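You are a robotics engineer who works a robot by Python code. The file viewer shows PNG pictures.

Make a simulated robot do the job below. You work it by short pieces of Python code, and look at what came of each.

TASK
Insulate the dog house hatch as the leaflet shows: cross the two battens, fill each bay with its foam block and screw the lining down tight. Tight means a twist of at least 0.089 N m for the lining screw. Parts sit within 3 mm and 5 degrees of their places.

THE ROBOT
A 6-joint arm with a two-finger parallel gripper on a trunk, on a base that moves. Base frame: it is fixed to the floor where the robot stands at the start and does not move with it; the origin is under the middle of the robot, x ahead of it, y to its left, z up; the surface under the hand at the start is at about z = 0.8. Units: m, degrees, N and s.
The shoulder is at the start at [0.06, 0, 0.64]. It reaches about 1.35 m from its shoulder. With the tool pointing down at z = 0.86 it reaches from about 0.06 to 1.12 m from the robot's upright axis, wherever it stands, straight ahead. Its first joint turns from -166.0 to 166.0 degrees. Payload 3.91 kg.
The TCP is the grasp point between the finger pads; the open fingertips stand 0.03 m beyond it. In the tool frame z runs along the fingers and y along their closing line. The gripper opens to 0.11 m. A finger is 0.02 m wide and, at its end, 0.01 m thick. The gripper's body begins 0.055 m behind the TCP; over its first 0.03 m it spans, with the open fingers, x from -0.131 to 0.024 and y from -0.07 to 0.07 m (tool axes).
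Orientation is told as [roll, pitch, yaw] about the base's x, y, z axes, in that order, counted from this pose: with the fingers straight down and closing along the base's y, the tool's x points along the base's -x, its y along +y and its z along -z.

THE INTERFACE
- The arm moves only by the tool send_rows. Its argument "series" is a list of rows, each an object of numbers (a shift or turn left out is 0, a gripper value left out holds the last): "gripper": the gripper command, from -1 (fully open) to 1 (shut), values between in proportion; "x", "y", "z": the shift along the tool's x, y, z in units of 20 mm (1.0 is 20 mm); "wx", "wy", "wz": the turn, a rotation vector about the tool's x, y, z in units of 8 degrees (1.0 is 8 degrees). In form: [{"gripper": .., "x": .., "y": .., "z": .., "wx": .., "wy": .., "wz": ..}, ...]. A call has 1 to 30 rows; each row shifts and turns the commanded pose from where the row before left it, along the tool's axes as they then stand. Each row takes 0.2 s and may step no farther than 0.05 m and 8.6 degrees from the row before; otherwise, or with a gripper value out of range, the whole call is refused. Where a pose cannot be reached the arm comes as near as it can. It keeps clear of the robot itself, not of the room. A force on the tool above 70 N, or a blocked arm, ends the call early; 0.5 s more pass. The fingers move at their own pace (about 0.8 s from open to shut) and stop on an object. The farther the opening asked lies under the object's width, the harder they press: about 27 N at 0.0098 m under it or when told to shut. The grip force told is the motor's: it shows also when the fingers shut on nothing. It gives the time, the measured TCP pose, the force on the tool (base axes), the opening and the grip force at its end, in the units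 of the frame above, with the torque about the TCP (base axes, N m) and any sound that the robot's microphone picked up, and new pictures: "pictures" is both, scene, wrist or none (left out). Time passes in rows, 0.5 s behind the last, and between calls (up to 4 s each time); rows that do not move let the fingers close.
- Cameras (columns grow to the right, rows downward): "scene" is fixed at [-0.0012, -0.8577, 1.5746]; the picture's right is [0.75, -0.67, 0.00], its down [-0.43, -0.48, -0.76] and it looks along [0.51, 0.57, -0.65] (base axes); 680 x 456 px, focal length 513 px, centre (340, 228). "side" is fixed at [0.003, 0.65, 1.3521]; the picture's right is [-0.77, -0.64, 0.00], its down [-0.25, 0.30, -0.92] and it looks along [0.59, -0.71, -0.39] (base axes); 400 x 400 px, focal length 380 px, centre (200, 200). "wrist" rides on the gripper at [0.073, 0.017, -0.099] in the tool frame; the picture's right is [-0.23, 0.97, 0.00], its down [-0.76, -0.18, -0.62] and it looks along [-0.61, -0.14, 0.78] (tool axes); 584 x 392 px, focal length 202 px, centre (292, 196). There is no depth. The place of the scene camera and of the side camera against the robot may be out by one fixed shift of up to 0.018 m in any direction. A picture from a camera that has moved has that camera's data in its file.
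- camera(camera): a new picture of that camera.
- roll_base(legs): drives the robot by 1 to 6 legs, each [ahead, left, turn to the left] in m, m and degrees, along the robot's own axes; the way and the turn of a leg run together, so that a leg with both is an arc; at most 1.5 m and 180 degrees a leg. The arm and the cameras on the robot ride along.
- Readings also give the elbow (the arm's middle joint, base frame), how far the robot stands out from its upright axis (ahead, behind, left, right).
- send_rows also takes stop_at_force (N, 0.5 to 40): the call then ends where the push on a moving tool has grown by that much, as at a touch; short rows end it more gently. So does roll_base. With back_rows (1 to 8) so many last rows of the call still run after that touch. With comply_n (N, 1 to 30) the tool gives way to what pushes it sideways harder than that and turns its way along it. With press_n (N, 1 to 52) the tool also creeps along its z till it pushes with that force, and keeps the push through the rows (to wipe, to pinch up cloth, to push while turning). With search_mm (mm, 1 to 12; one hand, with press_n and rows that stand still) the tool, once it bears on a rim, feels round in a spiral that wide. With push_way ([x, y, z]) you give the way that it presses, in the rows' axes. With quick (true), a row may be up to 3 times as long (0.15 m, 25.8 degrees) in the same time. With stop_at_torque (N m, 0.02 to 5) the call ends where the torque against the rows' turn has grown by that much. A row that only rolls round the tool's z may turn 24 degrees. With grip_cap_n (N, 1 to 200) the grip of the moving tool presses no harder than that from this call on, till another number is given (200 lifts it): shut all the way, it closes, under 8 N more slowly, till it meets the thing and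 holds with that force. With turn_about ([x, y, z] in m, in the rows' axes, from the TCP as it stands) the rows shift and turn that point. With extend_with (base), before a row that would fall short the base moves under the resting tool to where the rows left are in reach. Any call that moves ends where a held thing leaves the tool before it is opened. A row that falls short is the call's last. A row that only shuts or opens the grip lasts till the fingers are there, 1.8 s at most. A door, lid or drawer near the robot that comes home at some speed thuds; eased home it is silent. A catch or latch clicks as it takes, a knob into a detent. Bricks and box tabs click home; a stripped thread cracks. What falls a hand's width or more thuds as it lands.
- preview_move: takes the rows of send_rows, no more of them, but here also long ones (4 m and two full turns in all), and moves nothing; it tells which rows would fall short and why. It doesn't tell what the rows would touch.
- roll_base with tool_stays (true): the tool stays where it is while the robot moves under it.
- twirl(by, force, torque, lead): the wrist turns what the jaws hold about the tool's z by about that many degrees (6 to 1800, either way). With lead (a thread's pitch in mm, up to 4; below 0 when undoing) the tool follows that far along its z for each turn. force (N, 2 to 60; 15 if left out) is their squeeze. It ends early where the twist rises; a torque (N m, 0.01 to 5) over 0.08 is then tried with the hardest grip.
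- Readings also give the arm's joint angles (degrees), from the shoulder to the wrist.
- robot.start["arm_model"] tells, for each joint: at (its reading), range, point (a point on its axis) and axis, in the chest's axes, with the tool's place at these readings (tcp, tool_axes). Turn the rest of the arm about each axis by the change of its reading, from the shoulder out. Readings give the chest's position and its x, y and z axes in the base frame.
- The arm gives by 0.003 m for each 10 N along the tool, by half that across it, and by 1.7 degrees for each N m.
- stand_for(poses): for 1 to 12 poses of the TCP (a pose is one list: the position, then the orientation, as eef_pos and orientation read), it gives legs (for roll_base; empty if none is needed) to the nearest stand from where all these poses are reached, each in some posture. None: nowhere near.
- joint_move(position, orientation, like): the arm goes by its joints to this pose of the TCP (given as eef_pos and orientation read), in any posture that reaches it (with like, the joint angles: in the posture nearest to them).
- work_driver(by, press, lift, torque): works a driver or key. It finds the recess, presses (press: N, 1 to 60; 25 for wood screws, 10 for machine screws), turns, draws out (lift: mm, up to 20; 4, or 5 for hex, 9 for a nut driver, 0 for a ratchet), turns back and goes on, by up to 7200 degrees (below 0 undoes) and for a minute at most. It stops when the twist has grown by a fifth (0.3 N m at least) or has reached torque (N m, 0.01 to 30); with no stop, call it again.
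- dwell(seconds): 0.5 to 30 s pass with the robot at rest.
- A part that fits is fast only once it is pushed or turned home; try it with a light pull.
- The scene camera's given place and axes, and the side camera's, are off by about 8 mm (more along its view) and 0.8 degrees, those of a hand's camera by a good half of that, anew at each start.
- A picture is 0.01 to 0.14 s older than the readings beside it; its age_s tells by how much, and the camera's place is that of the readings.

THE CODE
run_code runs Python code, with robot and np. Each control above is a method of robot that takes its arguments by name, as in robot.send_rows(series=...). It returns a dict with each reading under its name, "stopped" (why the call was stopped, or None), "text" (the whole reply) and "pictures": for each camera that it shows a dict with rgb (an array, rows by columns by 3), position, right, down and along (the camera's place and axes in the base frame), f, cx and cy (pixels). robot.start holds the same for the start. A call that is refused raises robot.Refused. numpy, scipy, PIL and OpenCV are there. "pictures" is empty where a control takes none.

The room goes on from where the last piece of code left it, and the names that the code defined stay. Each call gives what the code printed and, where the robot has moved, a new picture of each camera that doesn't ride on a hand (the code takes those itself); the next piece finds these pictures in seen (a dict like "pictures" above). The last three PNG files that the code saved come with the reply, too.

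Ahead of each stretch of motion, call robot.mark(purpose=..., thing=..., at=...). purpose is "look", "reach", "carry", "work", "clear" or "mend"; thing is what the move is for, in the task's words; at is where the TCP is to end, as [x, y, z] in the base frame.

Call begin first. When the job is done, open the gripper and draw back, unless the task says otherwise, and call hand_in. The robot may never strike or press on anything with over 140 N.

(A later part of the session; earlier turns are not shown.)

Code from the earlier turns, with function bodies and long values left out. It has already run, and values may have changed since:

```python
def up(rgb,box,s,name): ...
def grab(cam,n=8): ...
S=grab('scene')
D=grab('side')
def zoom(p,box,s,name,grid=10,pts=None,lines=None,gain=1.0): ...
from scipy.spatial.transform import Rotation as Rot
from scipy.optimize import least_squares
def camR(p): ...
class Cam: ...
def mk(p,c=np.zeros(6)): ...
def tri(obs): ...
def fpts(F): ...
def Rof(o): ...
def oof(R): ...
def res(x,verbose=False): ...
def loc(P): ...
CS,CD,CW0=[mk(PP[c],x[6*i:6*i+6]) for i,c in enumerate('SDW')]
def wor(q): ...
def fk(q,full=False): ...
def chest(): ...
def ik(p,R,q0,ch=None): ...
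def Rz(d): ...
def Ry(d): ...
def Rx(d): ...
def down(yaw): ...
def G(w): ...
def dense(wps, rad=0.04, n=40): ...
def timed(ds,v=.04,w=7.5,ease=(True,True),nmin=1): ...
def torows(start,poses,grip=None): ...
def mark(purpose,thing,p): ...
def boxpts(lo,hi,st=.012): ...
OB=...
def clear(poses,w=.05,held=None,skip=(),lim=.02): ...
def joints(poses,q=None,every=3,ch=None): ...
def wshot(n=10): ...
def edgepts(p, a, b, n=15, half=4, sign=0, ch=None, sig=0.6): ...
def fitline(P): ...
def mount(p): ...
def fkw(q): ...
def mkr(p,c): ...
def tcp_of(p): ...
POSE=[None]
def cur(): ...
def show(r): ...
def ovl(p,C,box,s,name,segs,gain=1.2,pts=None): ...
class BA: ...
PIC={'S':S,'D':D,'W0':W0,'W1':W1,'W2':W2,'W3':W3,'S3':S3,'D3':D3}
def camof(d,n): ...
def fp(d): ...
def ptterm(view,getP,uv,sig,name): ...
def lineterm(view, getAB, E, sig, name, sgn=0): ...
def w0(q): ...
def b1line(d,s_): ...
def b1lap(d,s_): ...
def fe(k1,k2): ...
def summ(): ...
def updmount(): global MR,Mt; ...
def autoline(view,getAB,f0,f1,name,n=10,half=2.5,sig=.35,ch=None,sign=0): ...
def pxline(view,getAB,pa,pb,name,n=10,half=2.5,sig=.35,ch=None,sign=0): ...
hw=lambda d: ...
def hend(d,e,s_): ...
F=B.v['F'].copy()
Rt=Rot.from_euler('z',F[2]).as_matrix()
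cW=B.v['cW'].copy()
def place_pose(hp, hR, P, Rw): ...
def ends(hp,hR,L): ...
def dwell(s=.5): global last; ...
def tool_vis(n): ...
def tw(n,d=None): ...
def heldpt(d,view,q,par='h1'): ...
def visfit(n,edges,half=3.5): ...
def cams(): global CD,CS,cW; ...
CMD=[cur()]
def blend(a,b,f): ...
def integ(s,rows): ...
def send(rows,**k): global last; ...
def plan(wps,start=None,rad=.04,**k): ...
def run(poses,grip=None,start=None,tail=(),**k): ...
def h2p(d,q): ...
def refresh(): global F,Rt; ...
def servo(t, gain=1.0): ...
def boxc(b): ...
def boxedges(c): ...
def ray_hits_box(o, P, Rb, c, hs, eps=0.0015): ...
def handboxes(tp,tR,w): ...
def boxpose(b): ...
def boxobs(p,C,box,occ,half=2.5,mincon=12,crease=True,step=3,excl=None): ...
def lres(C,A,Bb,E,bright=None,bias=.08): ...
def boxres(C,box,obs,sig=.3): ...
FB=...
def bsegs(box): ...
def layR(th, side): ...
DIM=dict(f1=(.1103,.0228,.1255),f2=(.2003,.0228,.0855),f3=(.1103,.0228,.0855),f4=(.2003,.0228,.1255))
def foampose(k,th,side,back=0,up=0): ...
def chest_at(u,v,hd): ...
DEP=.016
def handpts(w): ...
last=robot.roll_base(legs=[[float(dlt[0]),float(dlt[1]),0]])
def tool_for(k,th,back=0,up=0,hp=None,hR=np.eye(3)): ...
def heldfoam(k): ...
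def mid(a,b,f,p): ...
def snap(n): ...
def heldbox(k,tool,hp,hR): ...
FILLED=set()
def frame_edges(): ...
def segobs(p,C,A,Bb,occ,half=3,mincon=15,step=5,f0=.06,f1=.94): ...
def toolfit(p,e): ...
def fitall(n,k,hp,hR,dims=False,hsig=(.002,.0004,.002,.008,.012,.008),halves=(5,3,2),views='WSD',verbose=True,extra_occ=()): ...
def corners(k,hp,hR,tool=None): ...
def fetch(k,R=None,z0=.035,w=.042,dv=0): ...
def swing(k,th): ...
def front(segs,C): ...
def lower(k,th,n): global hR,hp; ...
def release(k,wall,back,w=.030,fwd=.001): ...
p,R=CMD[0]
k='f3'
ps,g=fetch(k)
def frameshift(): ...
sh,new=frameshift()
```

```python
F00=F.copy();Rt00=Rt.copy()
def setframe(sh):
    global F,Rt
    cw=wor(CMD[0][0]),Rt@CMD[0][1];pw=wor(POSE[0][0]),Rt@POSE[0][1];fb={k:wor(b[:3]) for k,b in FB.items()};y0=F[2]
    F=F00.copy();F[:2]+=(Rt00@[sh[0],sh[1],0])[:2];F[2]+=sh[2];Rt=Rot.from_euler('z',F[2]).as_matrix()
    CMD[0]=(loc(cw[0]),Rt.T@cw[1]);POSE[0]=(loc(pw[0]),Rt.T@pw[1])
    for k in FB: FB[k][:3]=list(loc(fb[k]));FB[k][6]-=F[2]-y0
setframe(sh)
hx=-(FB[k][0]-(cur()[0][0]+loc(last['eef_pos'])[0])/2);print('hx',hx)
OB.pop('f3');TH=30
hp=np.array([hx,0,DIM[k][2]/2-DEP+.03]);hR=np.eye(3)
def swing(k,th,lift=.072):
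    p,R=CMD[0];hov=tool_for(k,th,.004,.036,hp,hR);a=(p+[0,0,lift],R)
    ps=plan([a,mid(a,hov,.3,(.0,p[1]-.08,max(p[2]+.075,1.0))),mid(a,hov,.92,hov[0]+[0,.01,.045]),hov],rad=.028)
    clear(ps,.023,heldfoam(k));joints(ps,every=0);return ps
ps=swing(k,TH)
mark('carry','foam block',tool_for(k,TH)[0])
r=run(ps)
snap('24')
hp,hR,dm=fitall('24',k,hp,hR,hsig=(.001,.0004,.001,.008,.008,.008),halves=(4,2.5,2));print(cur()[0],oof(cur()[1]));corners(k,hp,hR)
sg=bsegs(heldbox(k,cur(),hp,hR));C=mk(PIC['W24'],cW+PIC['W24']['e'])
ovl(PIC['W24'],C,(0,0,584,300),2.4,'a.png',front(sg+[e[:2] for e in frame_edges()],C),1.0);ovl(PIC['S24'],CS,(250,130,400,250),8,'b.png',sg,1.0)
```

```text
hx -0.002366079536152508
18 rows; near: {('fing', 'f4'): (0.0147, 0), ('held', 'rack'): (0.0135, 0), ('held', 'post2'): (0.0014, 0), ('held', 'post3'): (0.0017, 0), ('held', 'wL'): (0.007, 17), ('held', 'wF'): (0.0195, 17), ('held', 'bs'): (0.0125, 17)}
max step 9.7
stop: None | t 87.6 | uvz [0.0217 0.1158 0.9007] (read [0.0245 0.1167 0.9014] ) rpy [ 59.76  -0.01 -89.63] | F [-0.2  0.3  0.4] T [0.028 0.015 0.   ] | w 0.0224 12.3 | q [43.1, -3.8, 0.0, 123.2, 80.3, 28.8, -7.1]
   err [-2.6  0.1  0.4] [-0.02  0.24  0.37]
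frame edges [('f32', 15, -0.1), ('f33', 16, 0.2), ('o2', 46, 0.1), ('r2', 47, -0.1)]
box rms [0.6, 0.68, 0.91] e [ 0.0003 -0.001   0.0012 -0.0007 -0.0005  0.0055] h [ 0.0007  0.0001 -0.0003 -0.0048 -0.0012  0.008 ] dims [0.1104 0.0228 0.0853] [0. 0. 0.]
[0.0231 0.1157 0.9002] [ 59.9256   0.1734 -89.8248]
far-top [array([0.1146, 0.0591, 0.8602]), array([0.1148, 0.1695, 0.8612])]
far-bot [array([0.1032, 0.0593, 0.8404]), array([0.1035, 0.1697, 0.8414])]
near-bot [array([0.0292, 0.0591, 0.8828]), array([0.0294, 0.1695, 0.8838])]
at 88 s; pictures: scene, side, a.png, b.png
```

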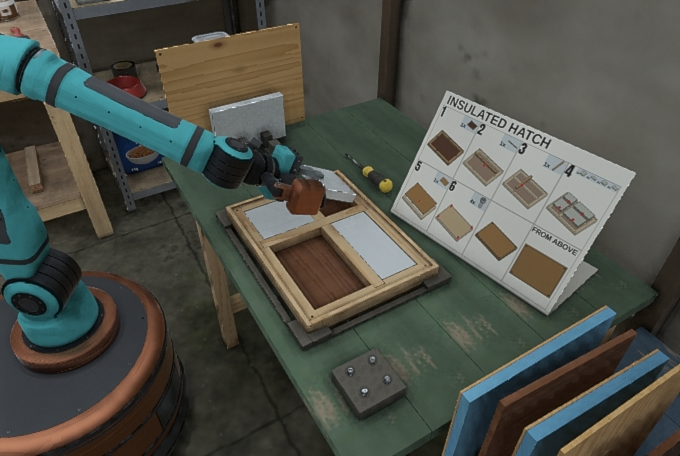

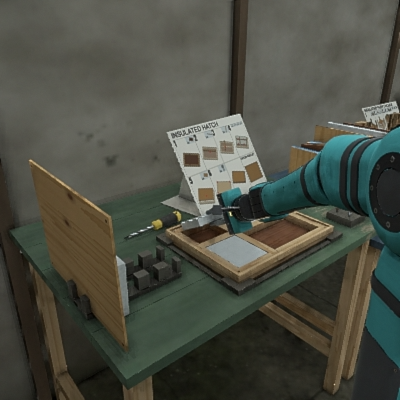

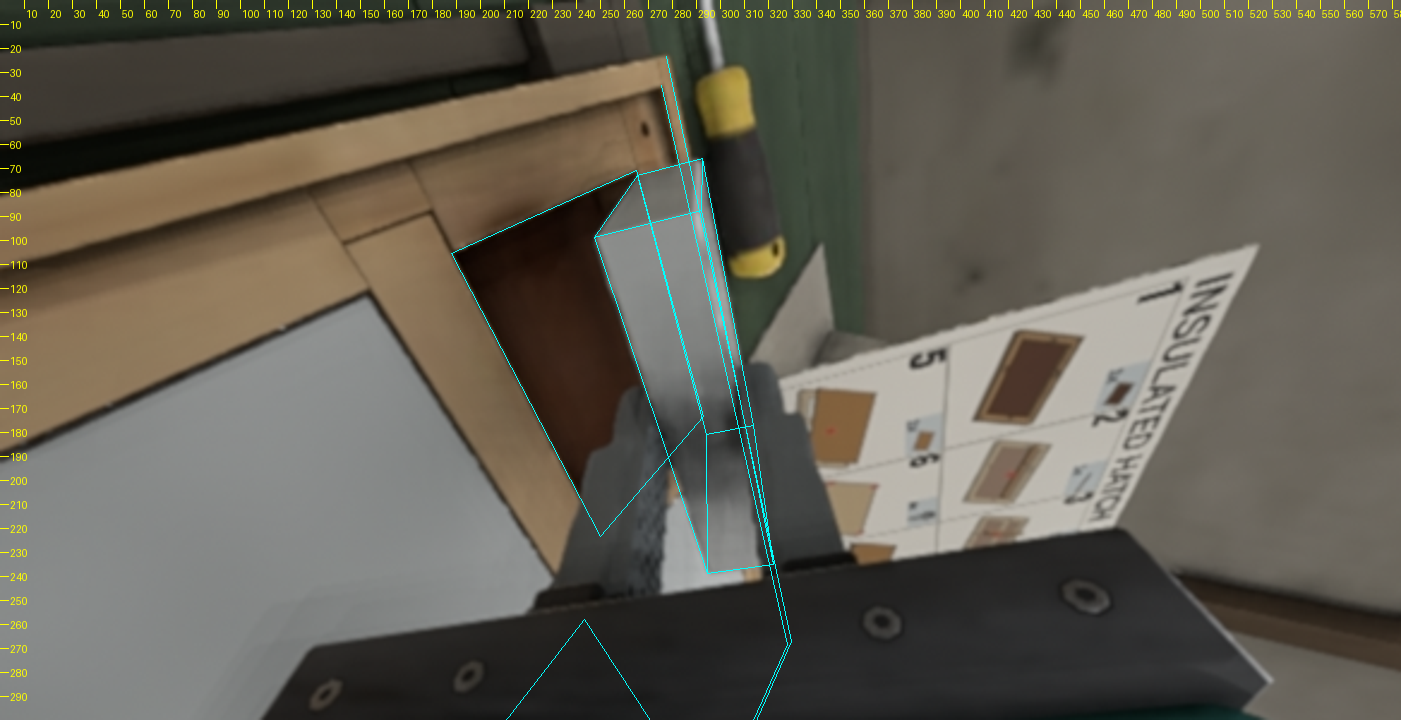

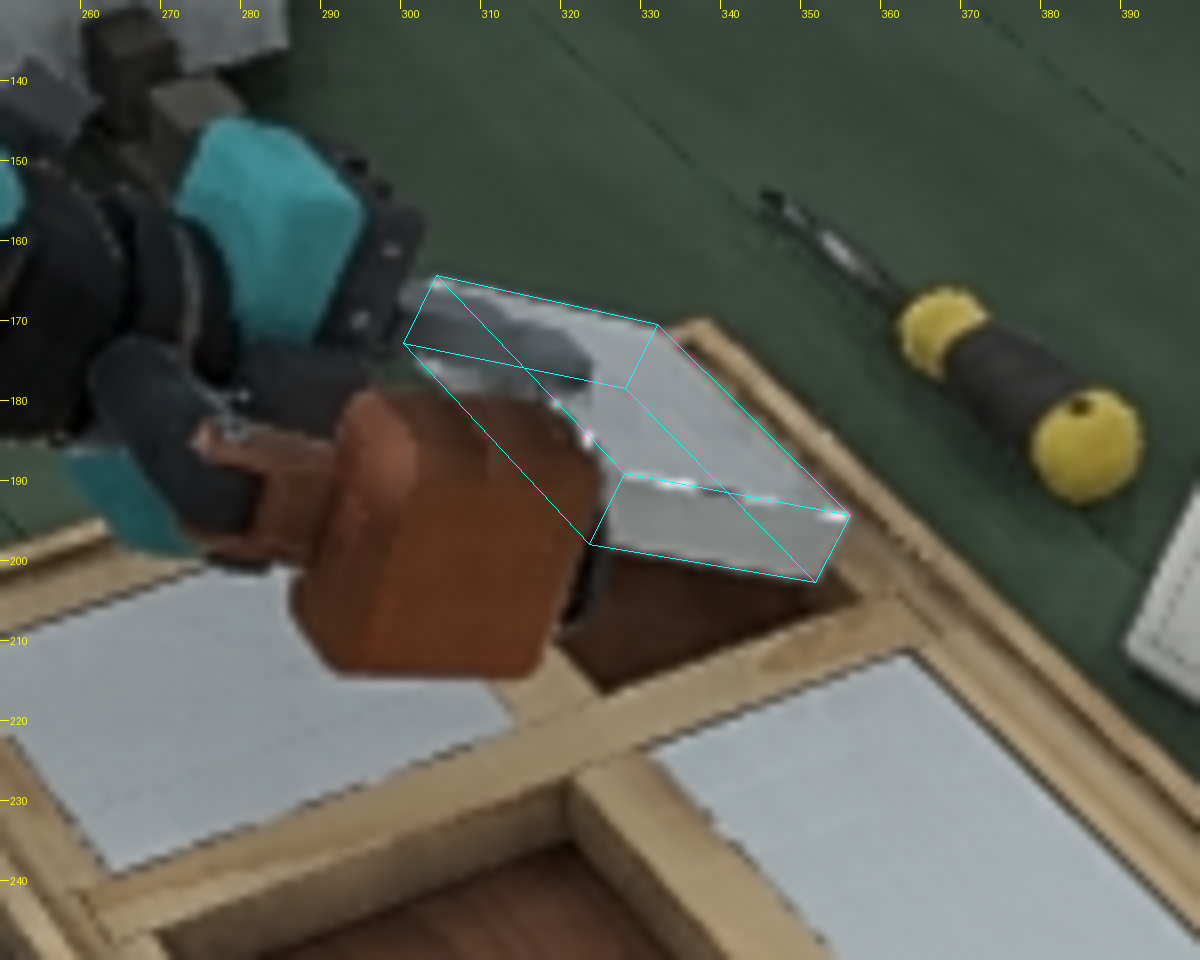

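```python
lower(k,TH,'25')
zoom(PIC['W25'],(0,0,584,300),2.4,'a.png',grid=20);zoom(PIC['S25'],(250,150,400,250),8,'b.png')
```

```text
stop: None | t 89.7 | uvz [0.0286 0.1138 0.8649] (read [0.0292 0.1148 0.8667] ) rpy [ 59.83  -0.73 -89.67] | F [ 0.2 -0.2  0. ] T [ 0.007 -0.039  0.01 ] | w 0.0224 12.6 | q [42.8, -1.7, 0.0, 125.1, 88.1, 27.8, -16.3]
   err [-0.3 -1.  -0.7] [-0.26 -0.1   0.08]
frame edges [('f31', 14, 0.0), ('f32', 7, 0.2), ('f33', 11, 0.4), ('o1', 16, 0.3), ('o2', 47, -0.1), ('r1', 15, -0.3), ('r2', 50, -0.1)]
box rms [0.75, 1.63, 1.12] e [ 0.0003 -0.0015 -0.0006 -0.0019 -0.0019 -0.0001] h [ 0.0001 -0.0001 -0.0001  0.0047  0.0014  0.0007] dims [0.1104 0.0228 0.0853] [0. 0. 0.]
far-top [array([0.1202, 0.0582, 0.8255]), array([0.1203, 0.1686, 0.8249])]
far-bot [array([0.1087, 0.0581, 0.8058]), array([0.1088, 0.1685, 0.8052])]
near-bot [array([0.0351, 0.0583, 0.8488]), array([0.0351, 0.1687, 0.8482])]
at 90 s; pictures: scene, side, a.png, b.png
```

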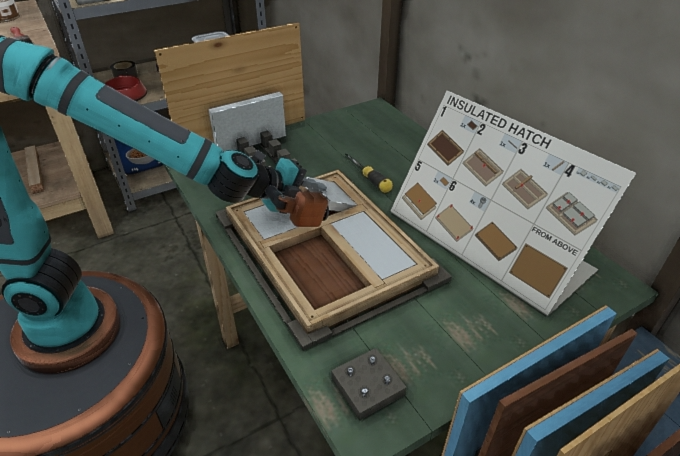

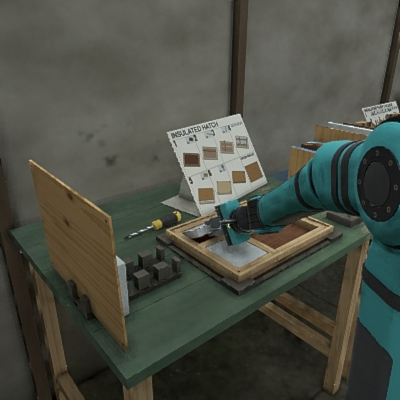

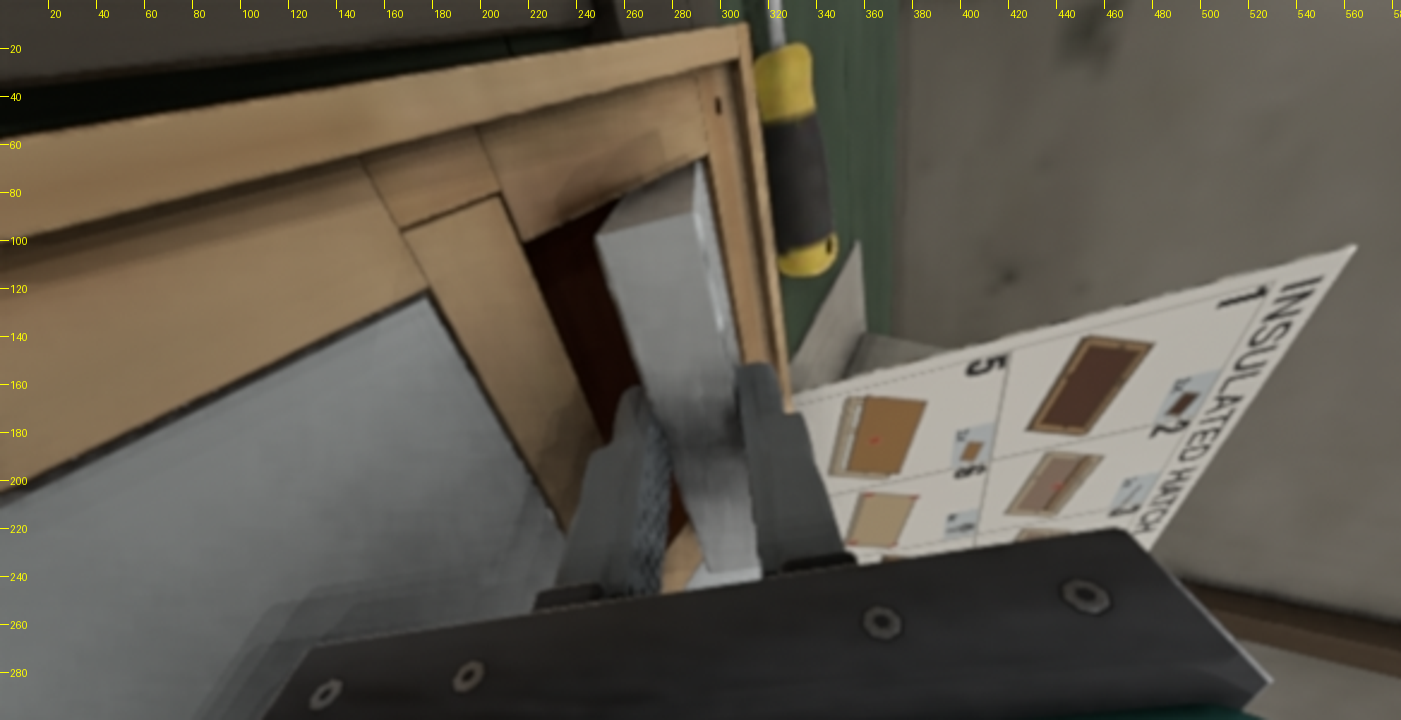

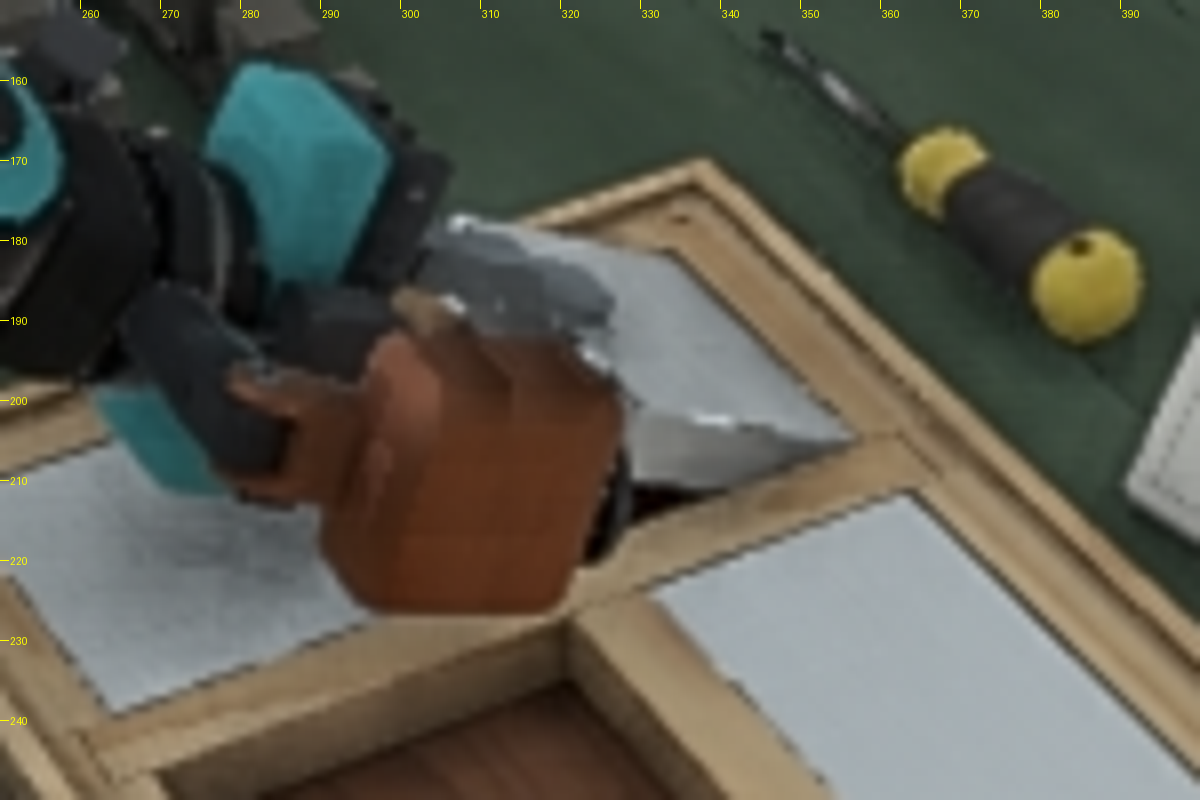

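```python
r=release(k,.032,.016,fwd=.001)
snap('26')
zoom(PIC['W26'],(100,0,400,300),3,'a.png',grid=20);zoom(PIC['S26'],(250,150,400,250),8,'b.png')
```

```text
tipU [0.0474 0.1149 0.8371] dz 0.004263485467601247 back [-0.0314  0.      0.0043] nudge [-0.0107  0.      0.0043]
stop: None | t 91.8 | uvz [-0.0032  0.1148  0.8691] (read [-0.0017  0.1146  0.8707] ) rpy [ 59.85  -0.72 -89.61] | F [ 0.1  0.8 -1.1] T [ 0.034  0.037 -0.01 ] | w 0.0305 0.0 | q [44.8, -4.4, 0.0, 127.4, 86.1, 29.5, -15.3]
   err [-0.6  0.3 -0.6] [-0.17 -0.1   0.12]
stop: stopped in row 7: the force on the tool changed by as much as was asked; the commanded pose now lies on the row's line, as far along as the tool got | t 93.9 | uvz [0.0163 0.1144 0.87  ] (read [0.0169 0.1156 0.8713] ) rpy [ 59.83  -0.64 -89.67] | F [-1.3 -0.1  0.1] T [ 0.044  0.038 -0.03 ] | w 0.0303 0.1 | q [43.5, -2.8, 0.0, 125.8, 86.5, 28.4, -15.0]
   > stopped in row 7: the force on the tool changed by as much as was asked; the commanded pose now lies on the row's line, as far along as the tool got
at 94 s; pictures: scene, side, a.png, b.png
```

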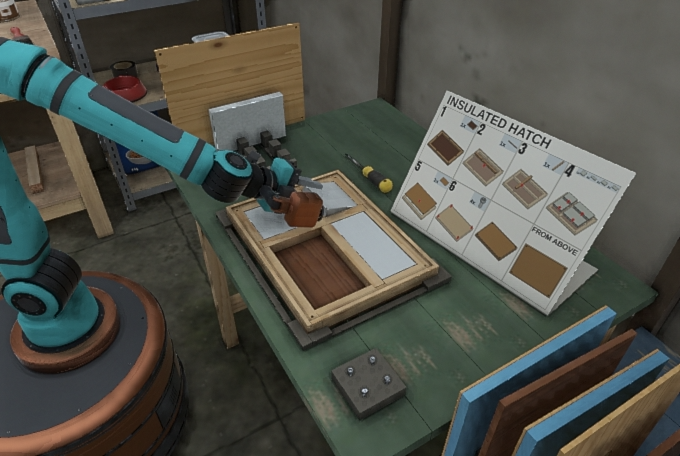

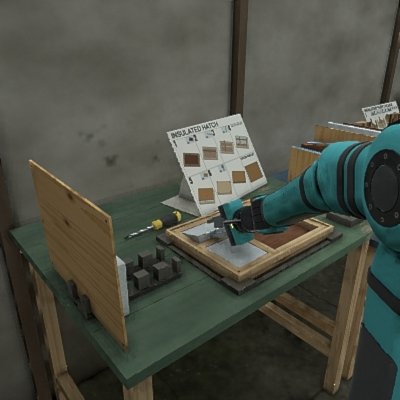

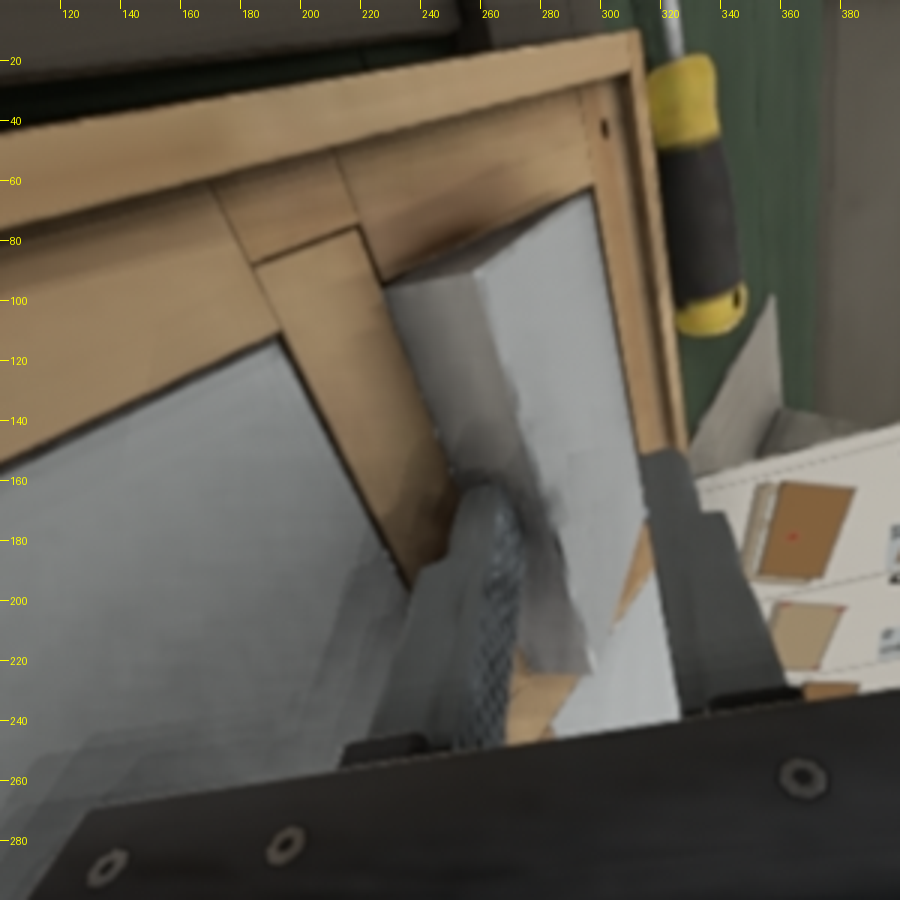

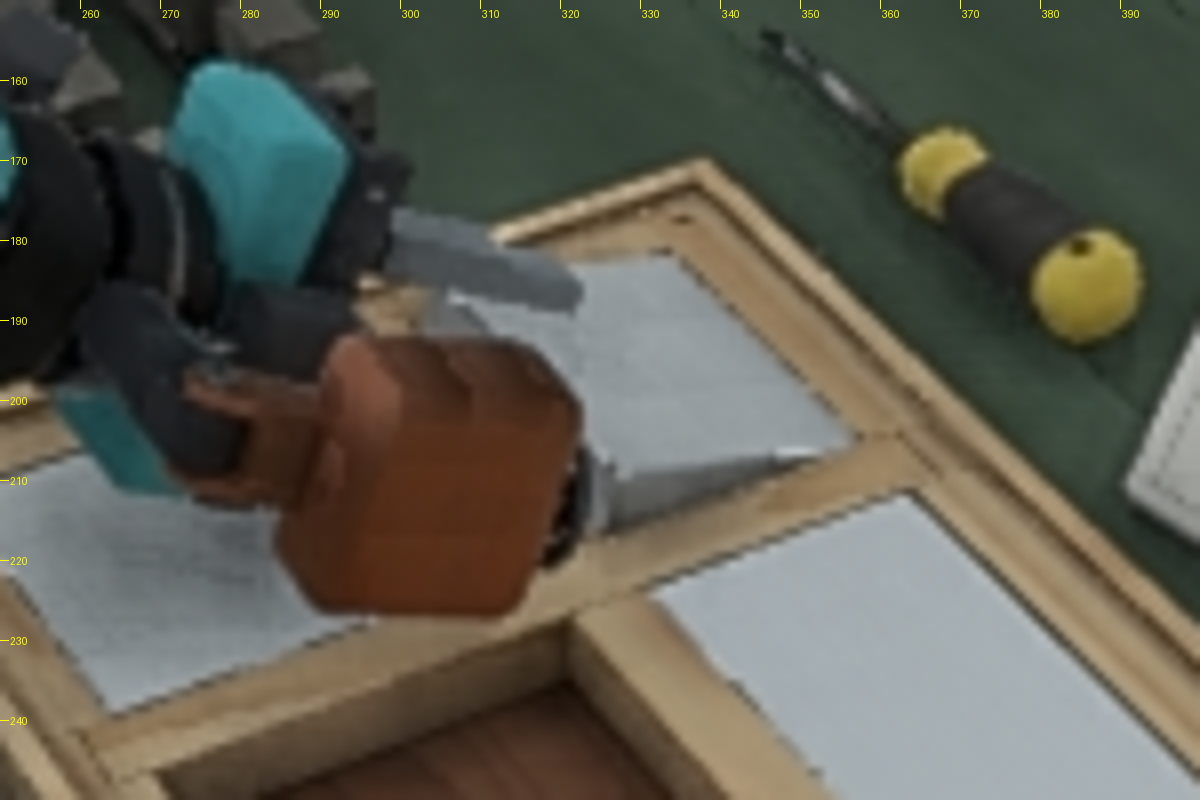

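```python
p,R=CMD[0]
ps=[(p+[a,0,-b],R) for a,b in((.001,0),(.002,.0005),(.0028,.0012),(.0035,.002),(.004,.003),(.0042,.004))]
r=run(ps,stop_at_force=18)
snap('27')
zoom(PIC['W27'],(100,0,400,300),3,'a.png',grid=20);zoom(PIC['S27'],(250,150,400,250),8,'b.png')
```

```text
stop: None | t 95.5 | uvz [0.0184 0.1145 0.8672] (read [0.017  0.1153 0.8677] ) rpy [ 59.34  -0.59 -89.71] | F [-12.   -0.5   2.4] T [-0.007  0.263 -0.03 ] | w 0.0309 1.7 | q [43.3, -2.5, 0.0, 125.7, 86.2, 28.1, -14.7]
   err [-2.1  0.2  1.2] [ 0.05  0.49 -0.04]
at 96 s; pictures: scene, side, a.png, b.png
```

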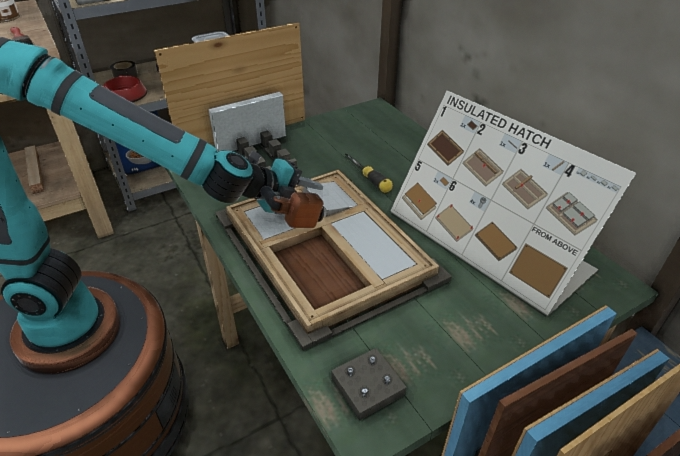

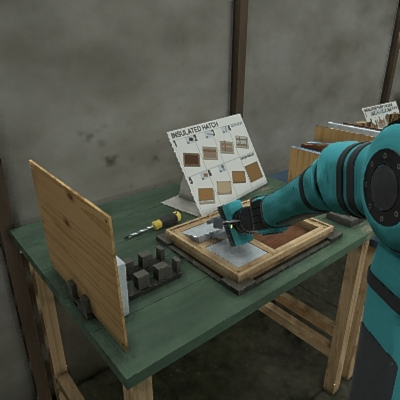

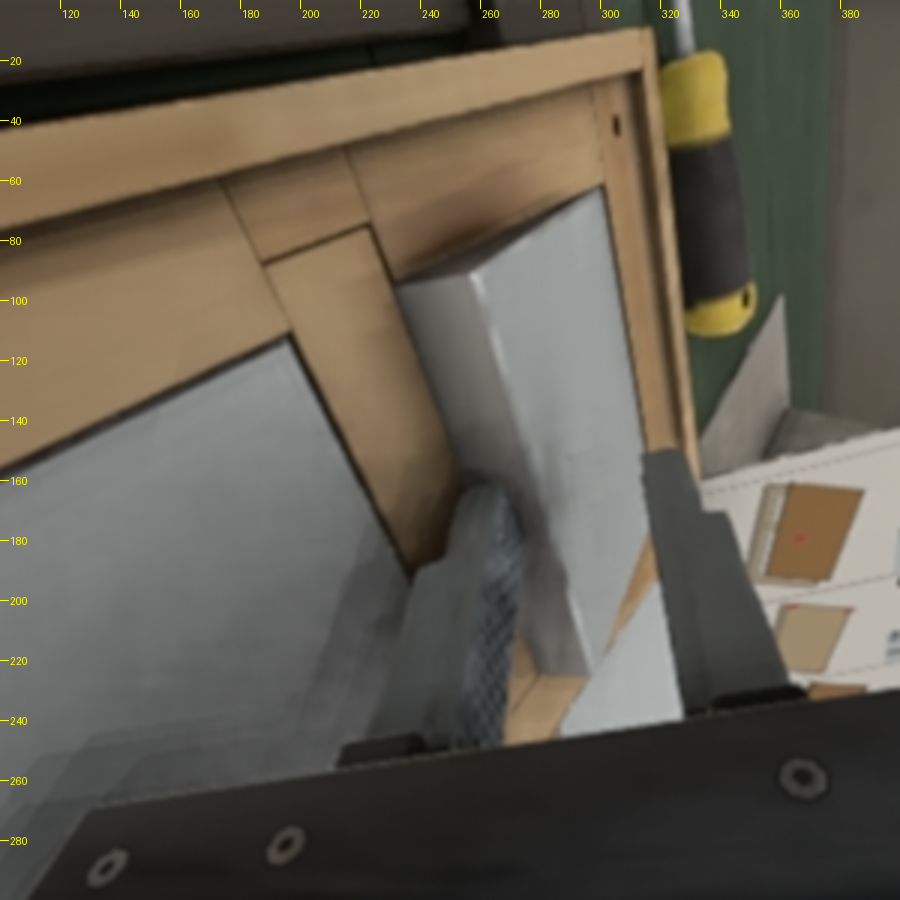

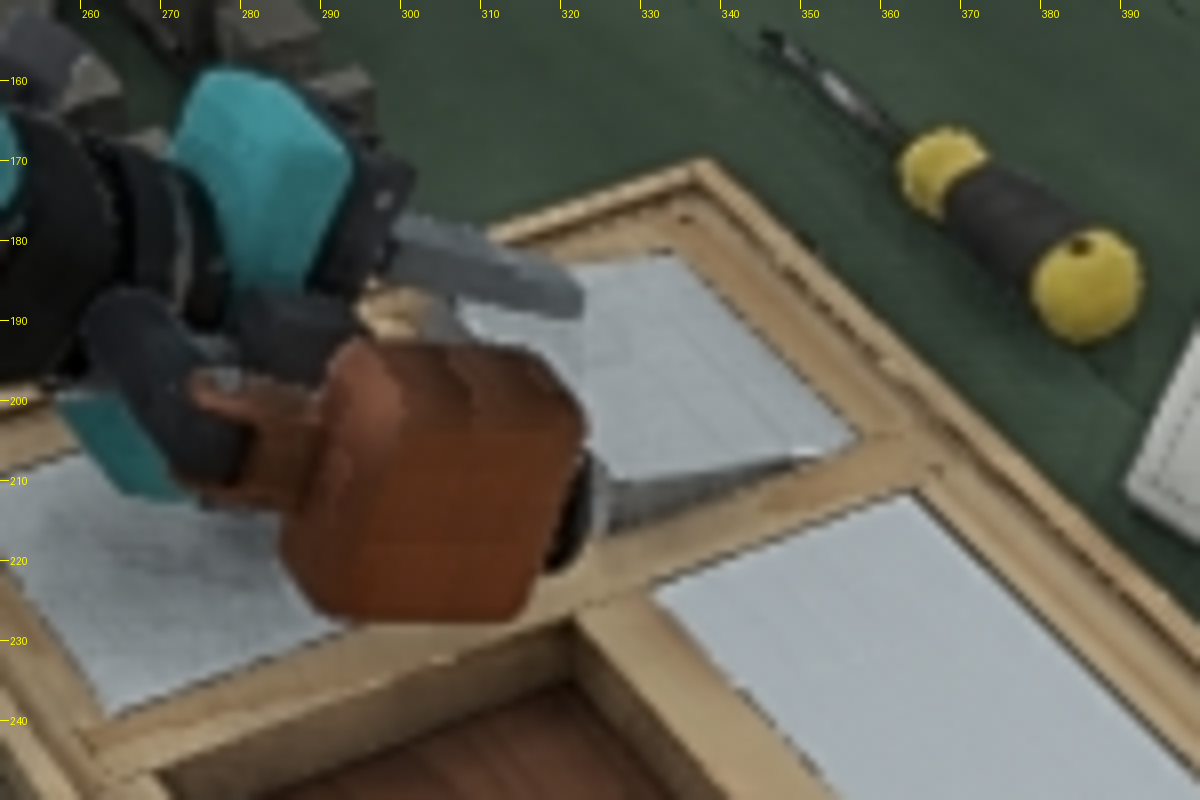

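```python
p,R=CMD[0]
ps=plan([(p+[-.006,0,.001],R),(p+[-.003,0,.025],R),(p+[.010,0,.023],R)],v=.011,rad=.005)
ps+=plan([(p+[.009,0,-.0012],R)],start=ps[-1],v=.005,ease=(False,True))
mark('work','foam block',ps[-1][0])
r=run(ps,stop_at_force=20)
snap('28')
zoom(PIC['W28'],(100,0,400,300),3,'a.png',grid=20);zoom(PIC['S28'],(250,150,400,250),8,'b.png')
```

```text
stop: None | t 99.0 | uvz [0.029  0.1151 0.8648] (read [0.0302 0.1152 0.8676] ) rpy [ 59.85  -0.54 -89.67] | F [0.8 1.4 0.4] T [ 0.054 -0.072  0.01 ] | w 0.0299 0.0 | q [42.8, -1.5, 0.0, 125.0, 88.0, 27.8, -16.1]
   err [-0.5  0.7 -0. ] [ 0.1  -0.02 -0.  ]
at 99 s; pictures: scene, side, a.png, b.png
```

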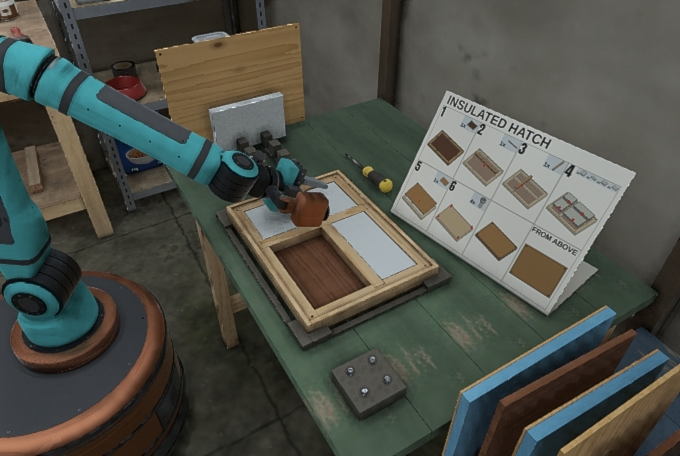

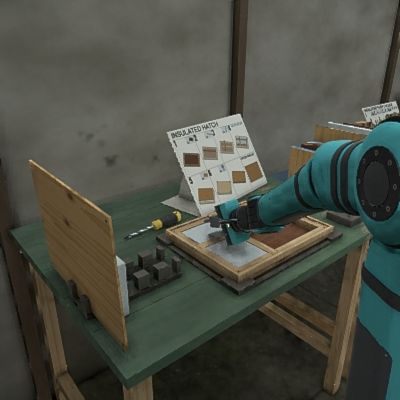

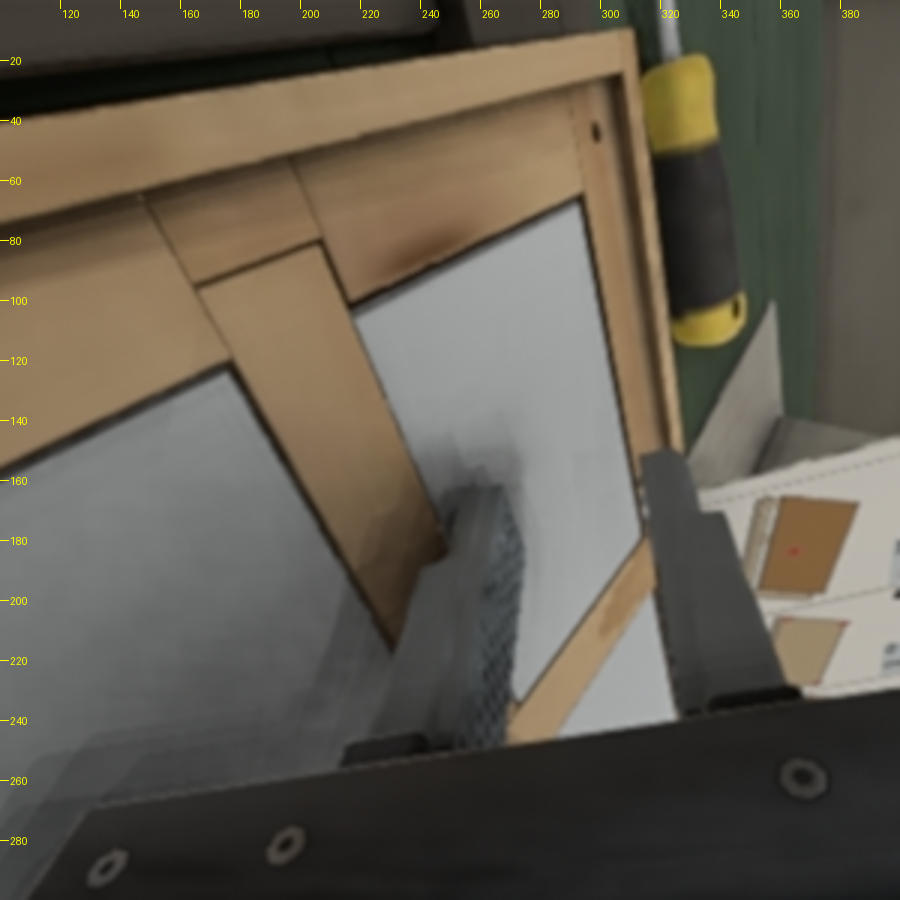

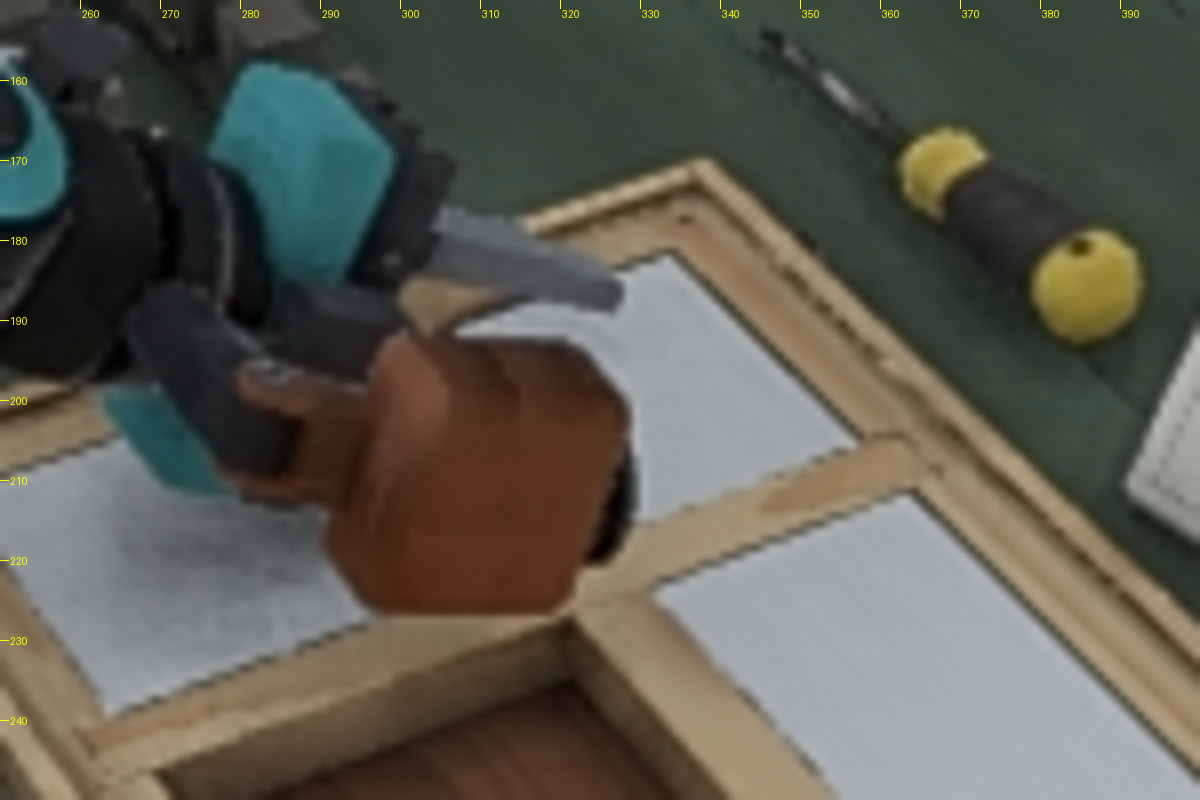

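```python
FILLED.add('f3');OB['in3']=((.032,.057,.8),(.12,.17,.8285))
def toolsegs(n,lo,hi):
    p,R=tcp_of(PIC[n]);return bsegs((Rt@R,wor(p+R@((np.array(lo)+hi)/2)),(np.array(hi)-lo)/2))
ovl(PIC['S3'],CS,(290,130,380,235),10,'a.png',toolsegs('W3',(-.025,-.056,-.105),(.025,.056,-.055)),1.3)
ovl(PIC['D14'],CD,(250,195,340,285),11,'b.png',toolsegs('W14',(-.025,-.056,-.105),(.025,.056,-.055)),1.4)
k='f4';DIM[k]=(.2003,.0228,.1253)
OB['lin']=((-.168,.5065,.8),(.217,.52,.9));OB['lin2']=((-.168,.509,.9),(.217,.52,.98));OB['lin3']=((-.168,.5116,.98),(.217,.521,1.095))
AL=10;Rg=Rx(AL)@down(0);print(Rg[:,2])
b=FB[k];top=np.array([b[0],b[1]-b[7]*b[5],b[2]+b[5]]);print(top)
g=(top+[0,0,-DEP/2]-Rg[:,2]*(.03-DEP/2),Rg)
s=CMD[0];pre=(g[0]-Rg[:,2]*.035,Rg)
ps=plan([mid(s,g,.08,s[0]+[-.003,0,.04]),mid(s,g,.7,(.0,.31,1.02)),(g[0]-Rg[:,2]*.075-[0,.012,0],Rg),pre],rad=.04)
clear(ps+plan([g],start=pre),.044);joints(ps,every=0);print(g[0])
```

```text
[ 0.      0.1736 -0.9848]
[0.0252 0.4632 0.936 ]
20 rows; near: {('tip', 'bl'): (0.0069, 0), ('tip', 'in1'): (0.0193, 0), ('tip', 'in3'): (0.0051, 0), ('fing', 'bl'): (0.0141, 0), ('fing', 'in1'): (0.0146, 0), ('body', 'lin3'): (0.0066, 19), ('tip', 'f4'): (0.0071, 19), ('tip', 'lin2'): (0.0124, 19), ('fing', 'lin2'): (0.0117, 19), ('fing', 'lin3'): (0.0187, 19), ('fing', 'f4'): (0.0132, 19)}
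max step 10.0
[0.0252 0.4594 0.9497]
at 99 s; pictures: a.png, b.png
```

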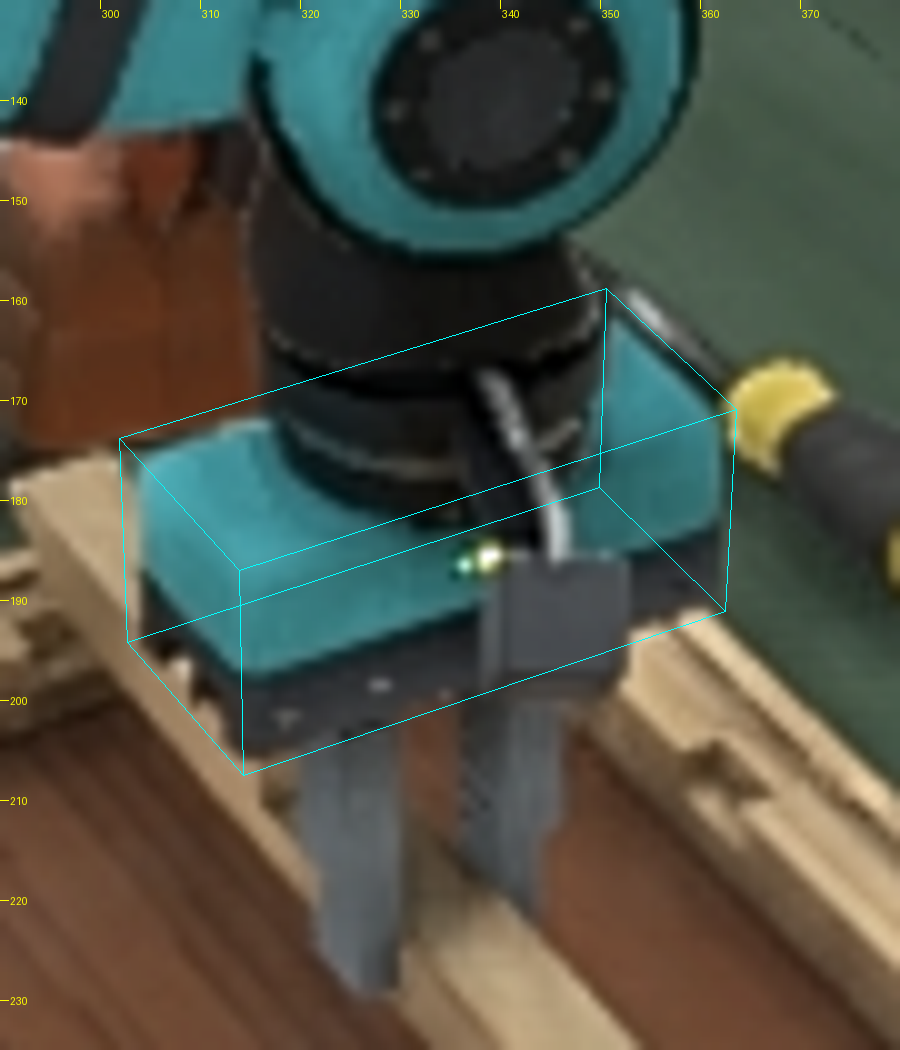

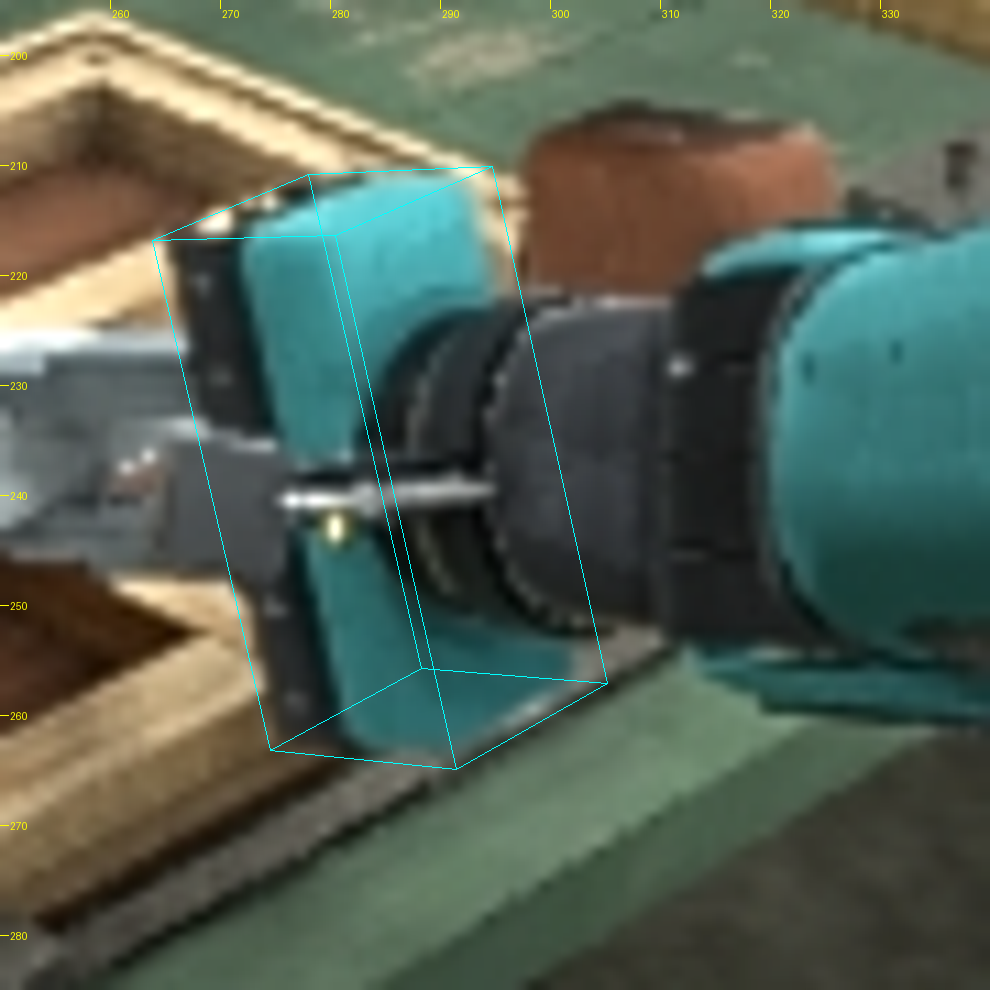

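```python
AL=8.5;Rg=Rx(AL)@down(0)
g=(top+[0,0,-DEP/2]-Rg[:,2]*(.03-DEP/2),Rg);pre=(g[0]-Rg[:,2]*.035,Rg)
ps=plan([mid(s,g,.08,s[0]+[-.003,0,.04]),mid(s,g,.7,(.0,.31,1.02)),(g[0]-Rg[:,2]*.075-[0,.014,0],Rg),pre],rad=.04)
mark('reach','foam block',g[0])
r=run(ps,grip=lambda i,n:G(.042) if i>1 else None)
snap('29');C=mk(PIC['W29'],cW)
sh,new=frameshift()
ovl(PIC['W29'],C,(0,0,584,300),2.4,'a.png',front(bsegs(boxpose(FB['f4']))+bsegs(boxpose(FB['lin'])),C),1.2);zoom(PIC['D29'],(60,140,200,340),6,'b.png',gain=1.3)
```

```text
stop: None | t 103.8 | uvz [0.0255 0.4534 0.9863] (read [0.0272 0.4549 0.9871] ) rpy [ 8.67 -0.06 -0.01] | F [-1.   0.2  0.1] T [0.016 0.023 0.02 ] | w 0.0424 0.0 | q [7.2, 1.1, 0.0, 97.9, 8.8, 80.5, 1.7]
   err [ 0.4 -1.4  1.9] [ 0.17 -0.06 -0.01]
['So0', 'So1', 'So2', 'So3', 'Do0', 'Do1', 'Do2', 'Do3'] shift mm [ 1.07 -0.05] deg -0.036 0.38
at 104 s; pictures: scene, side, a.png, b.png
```

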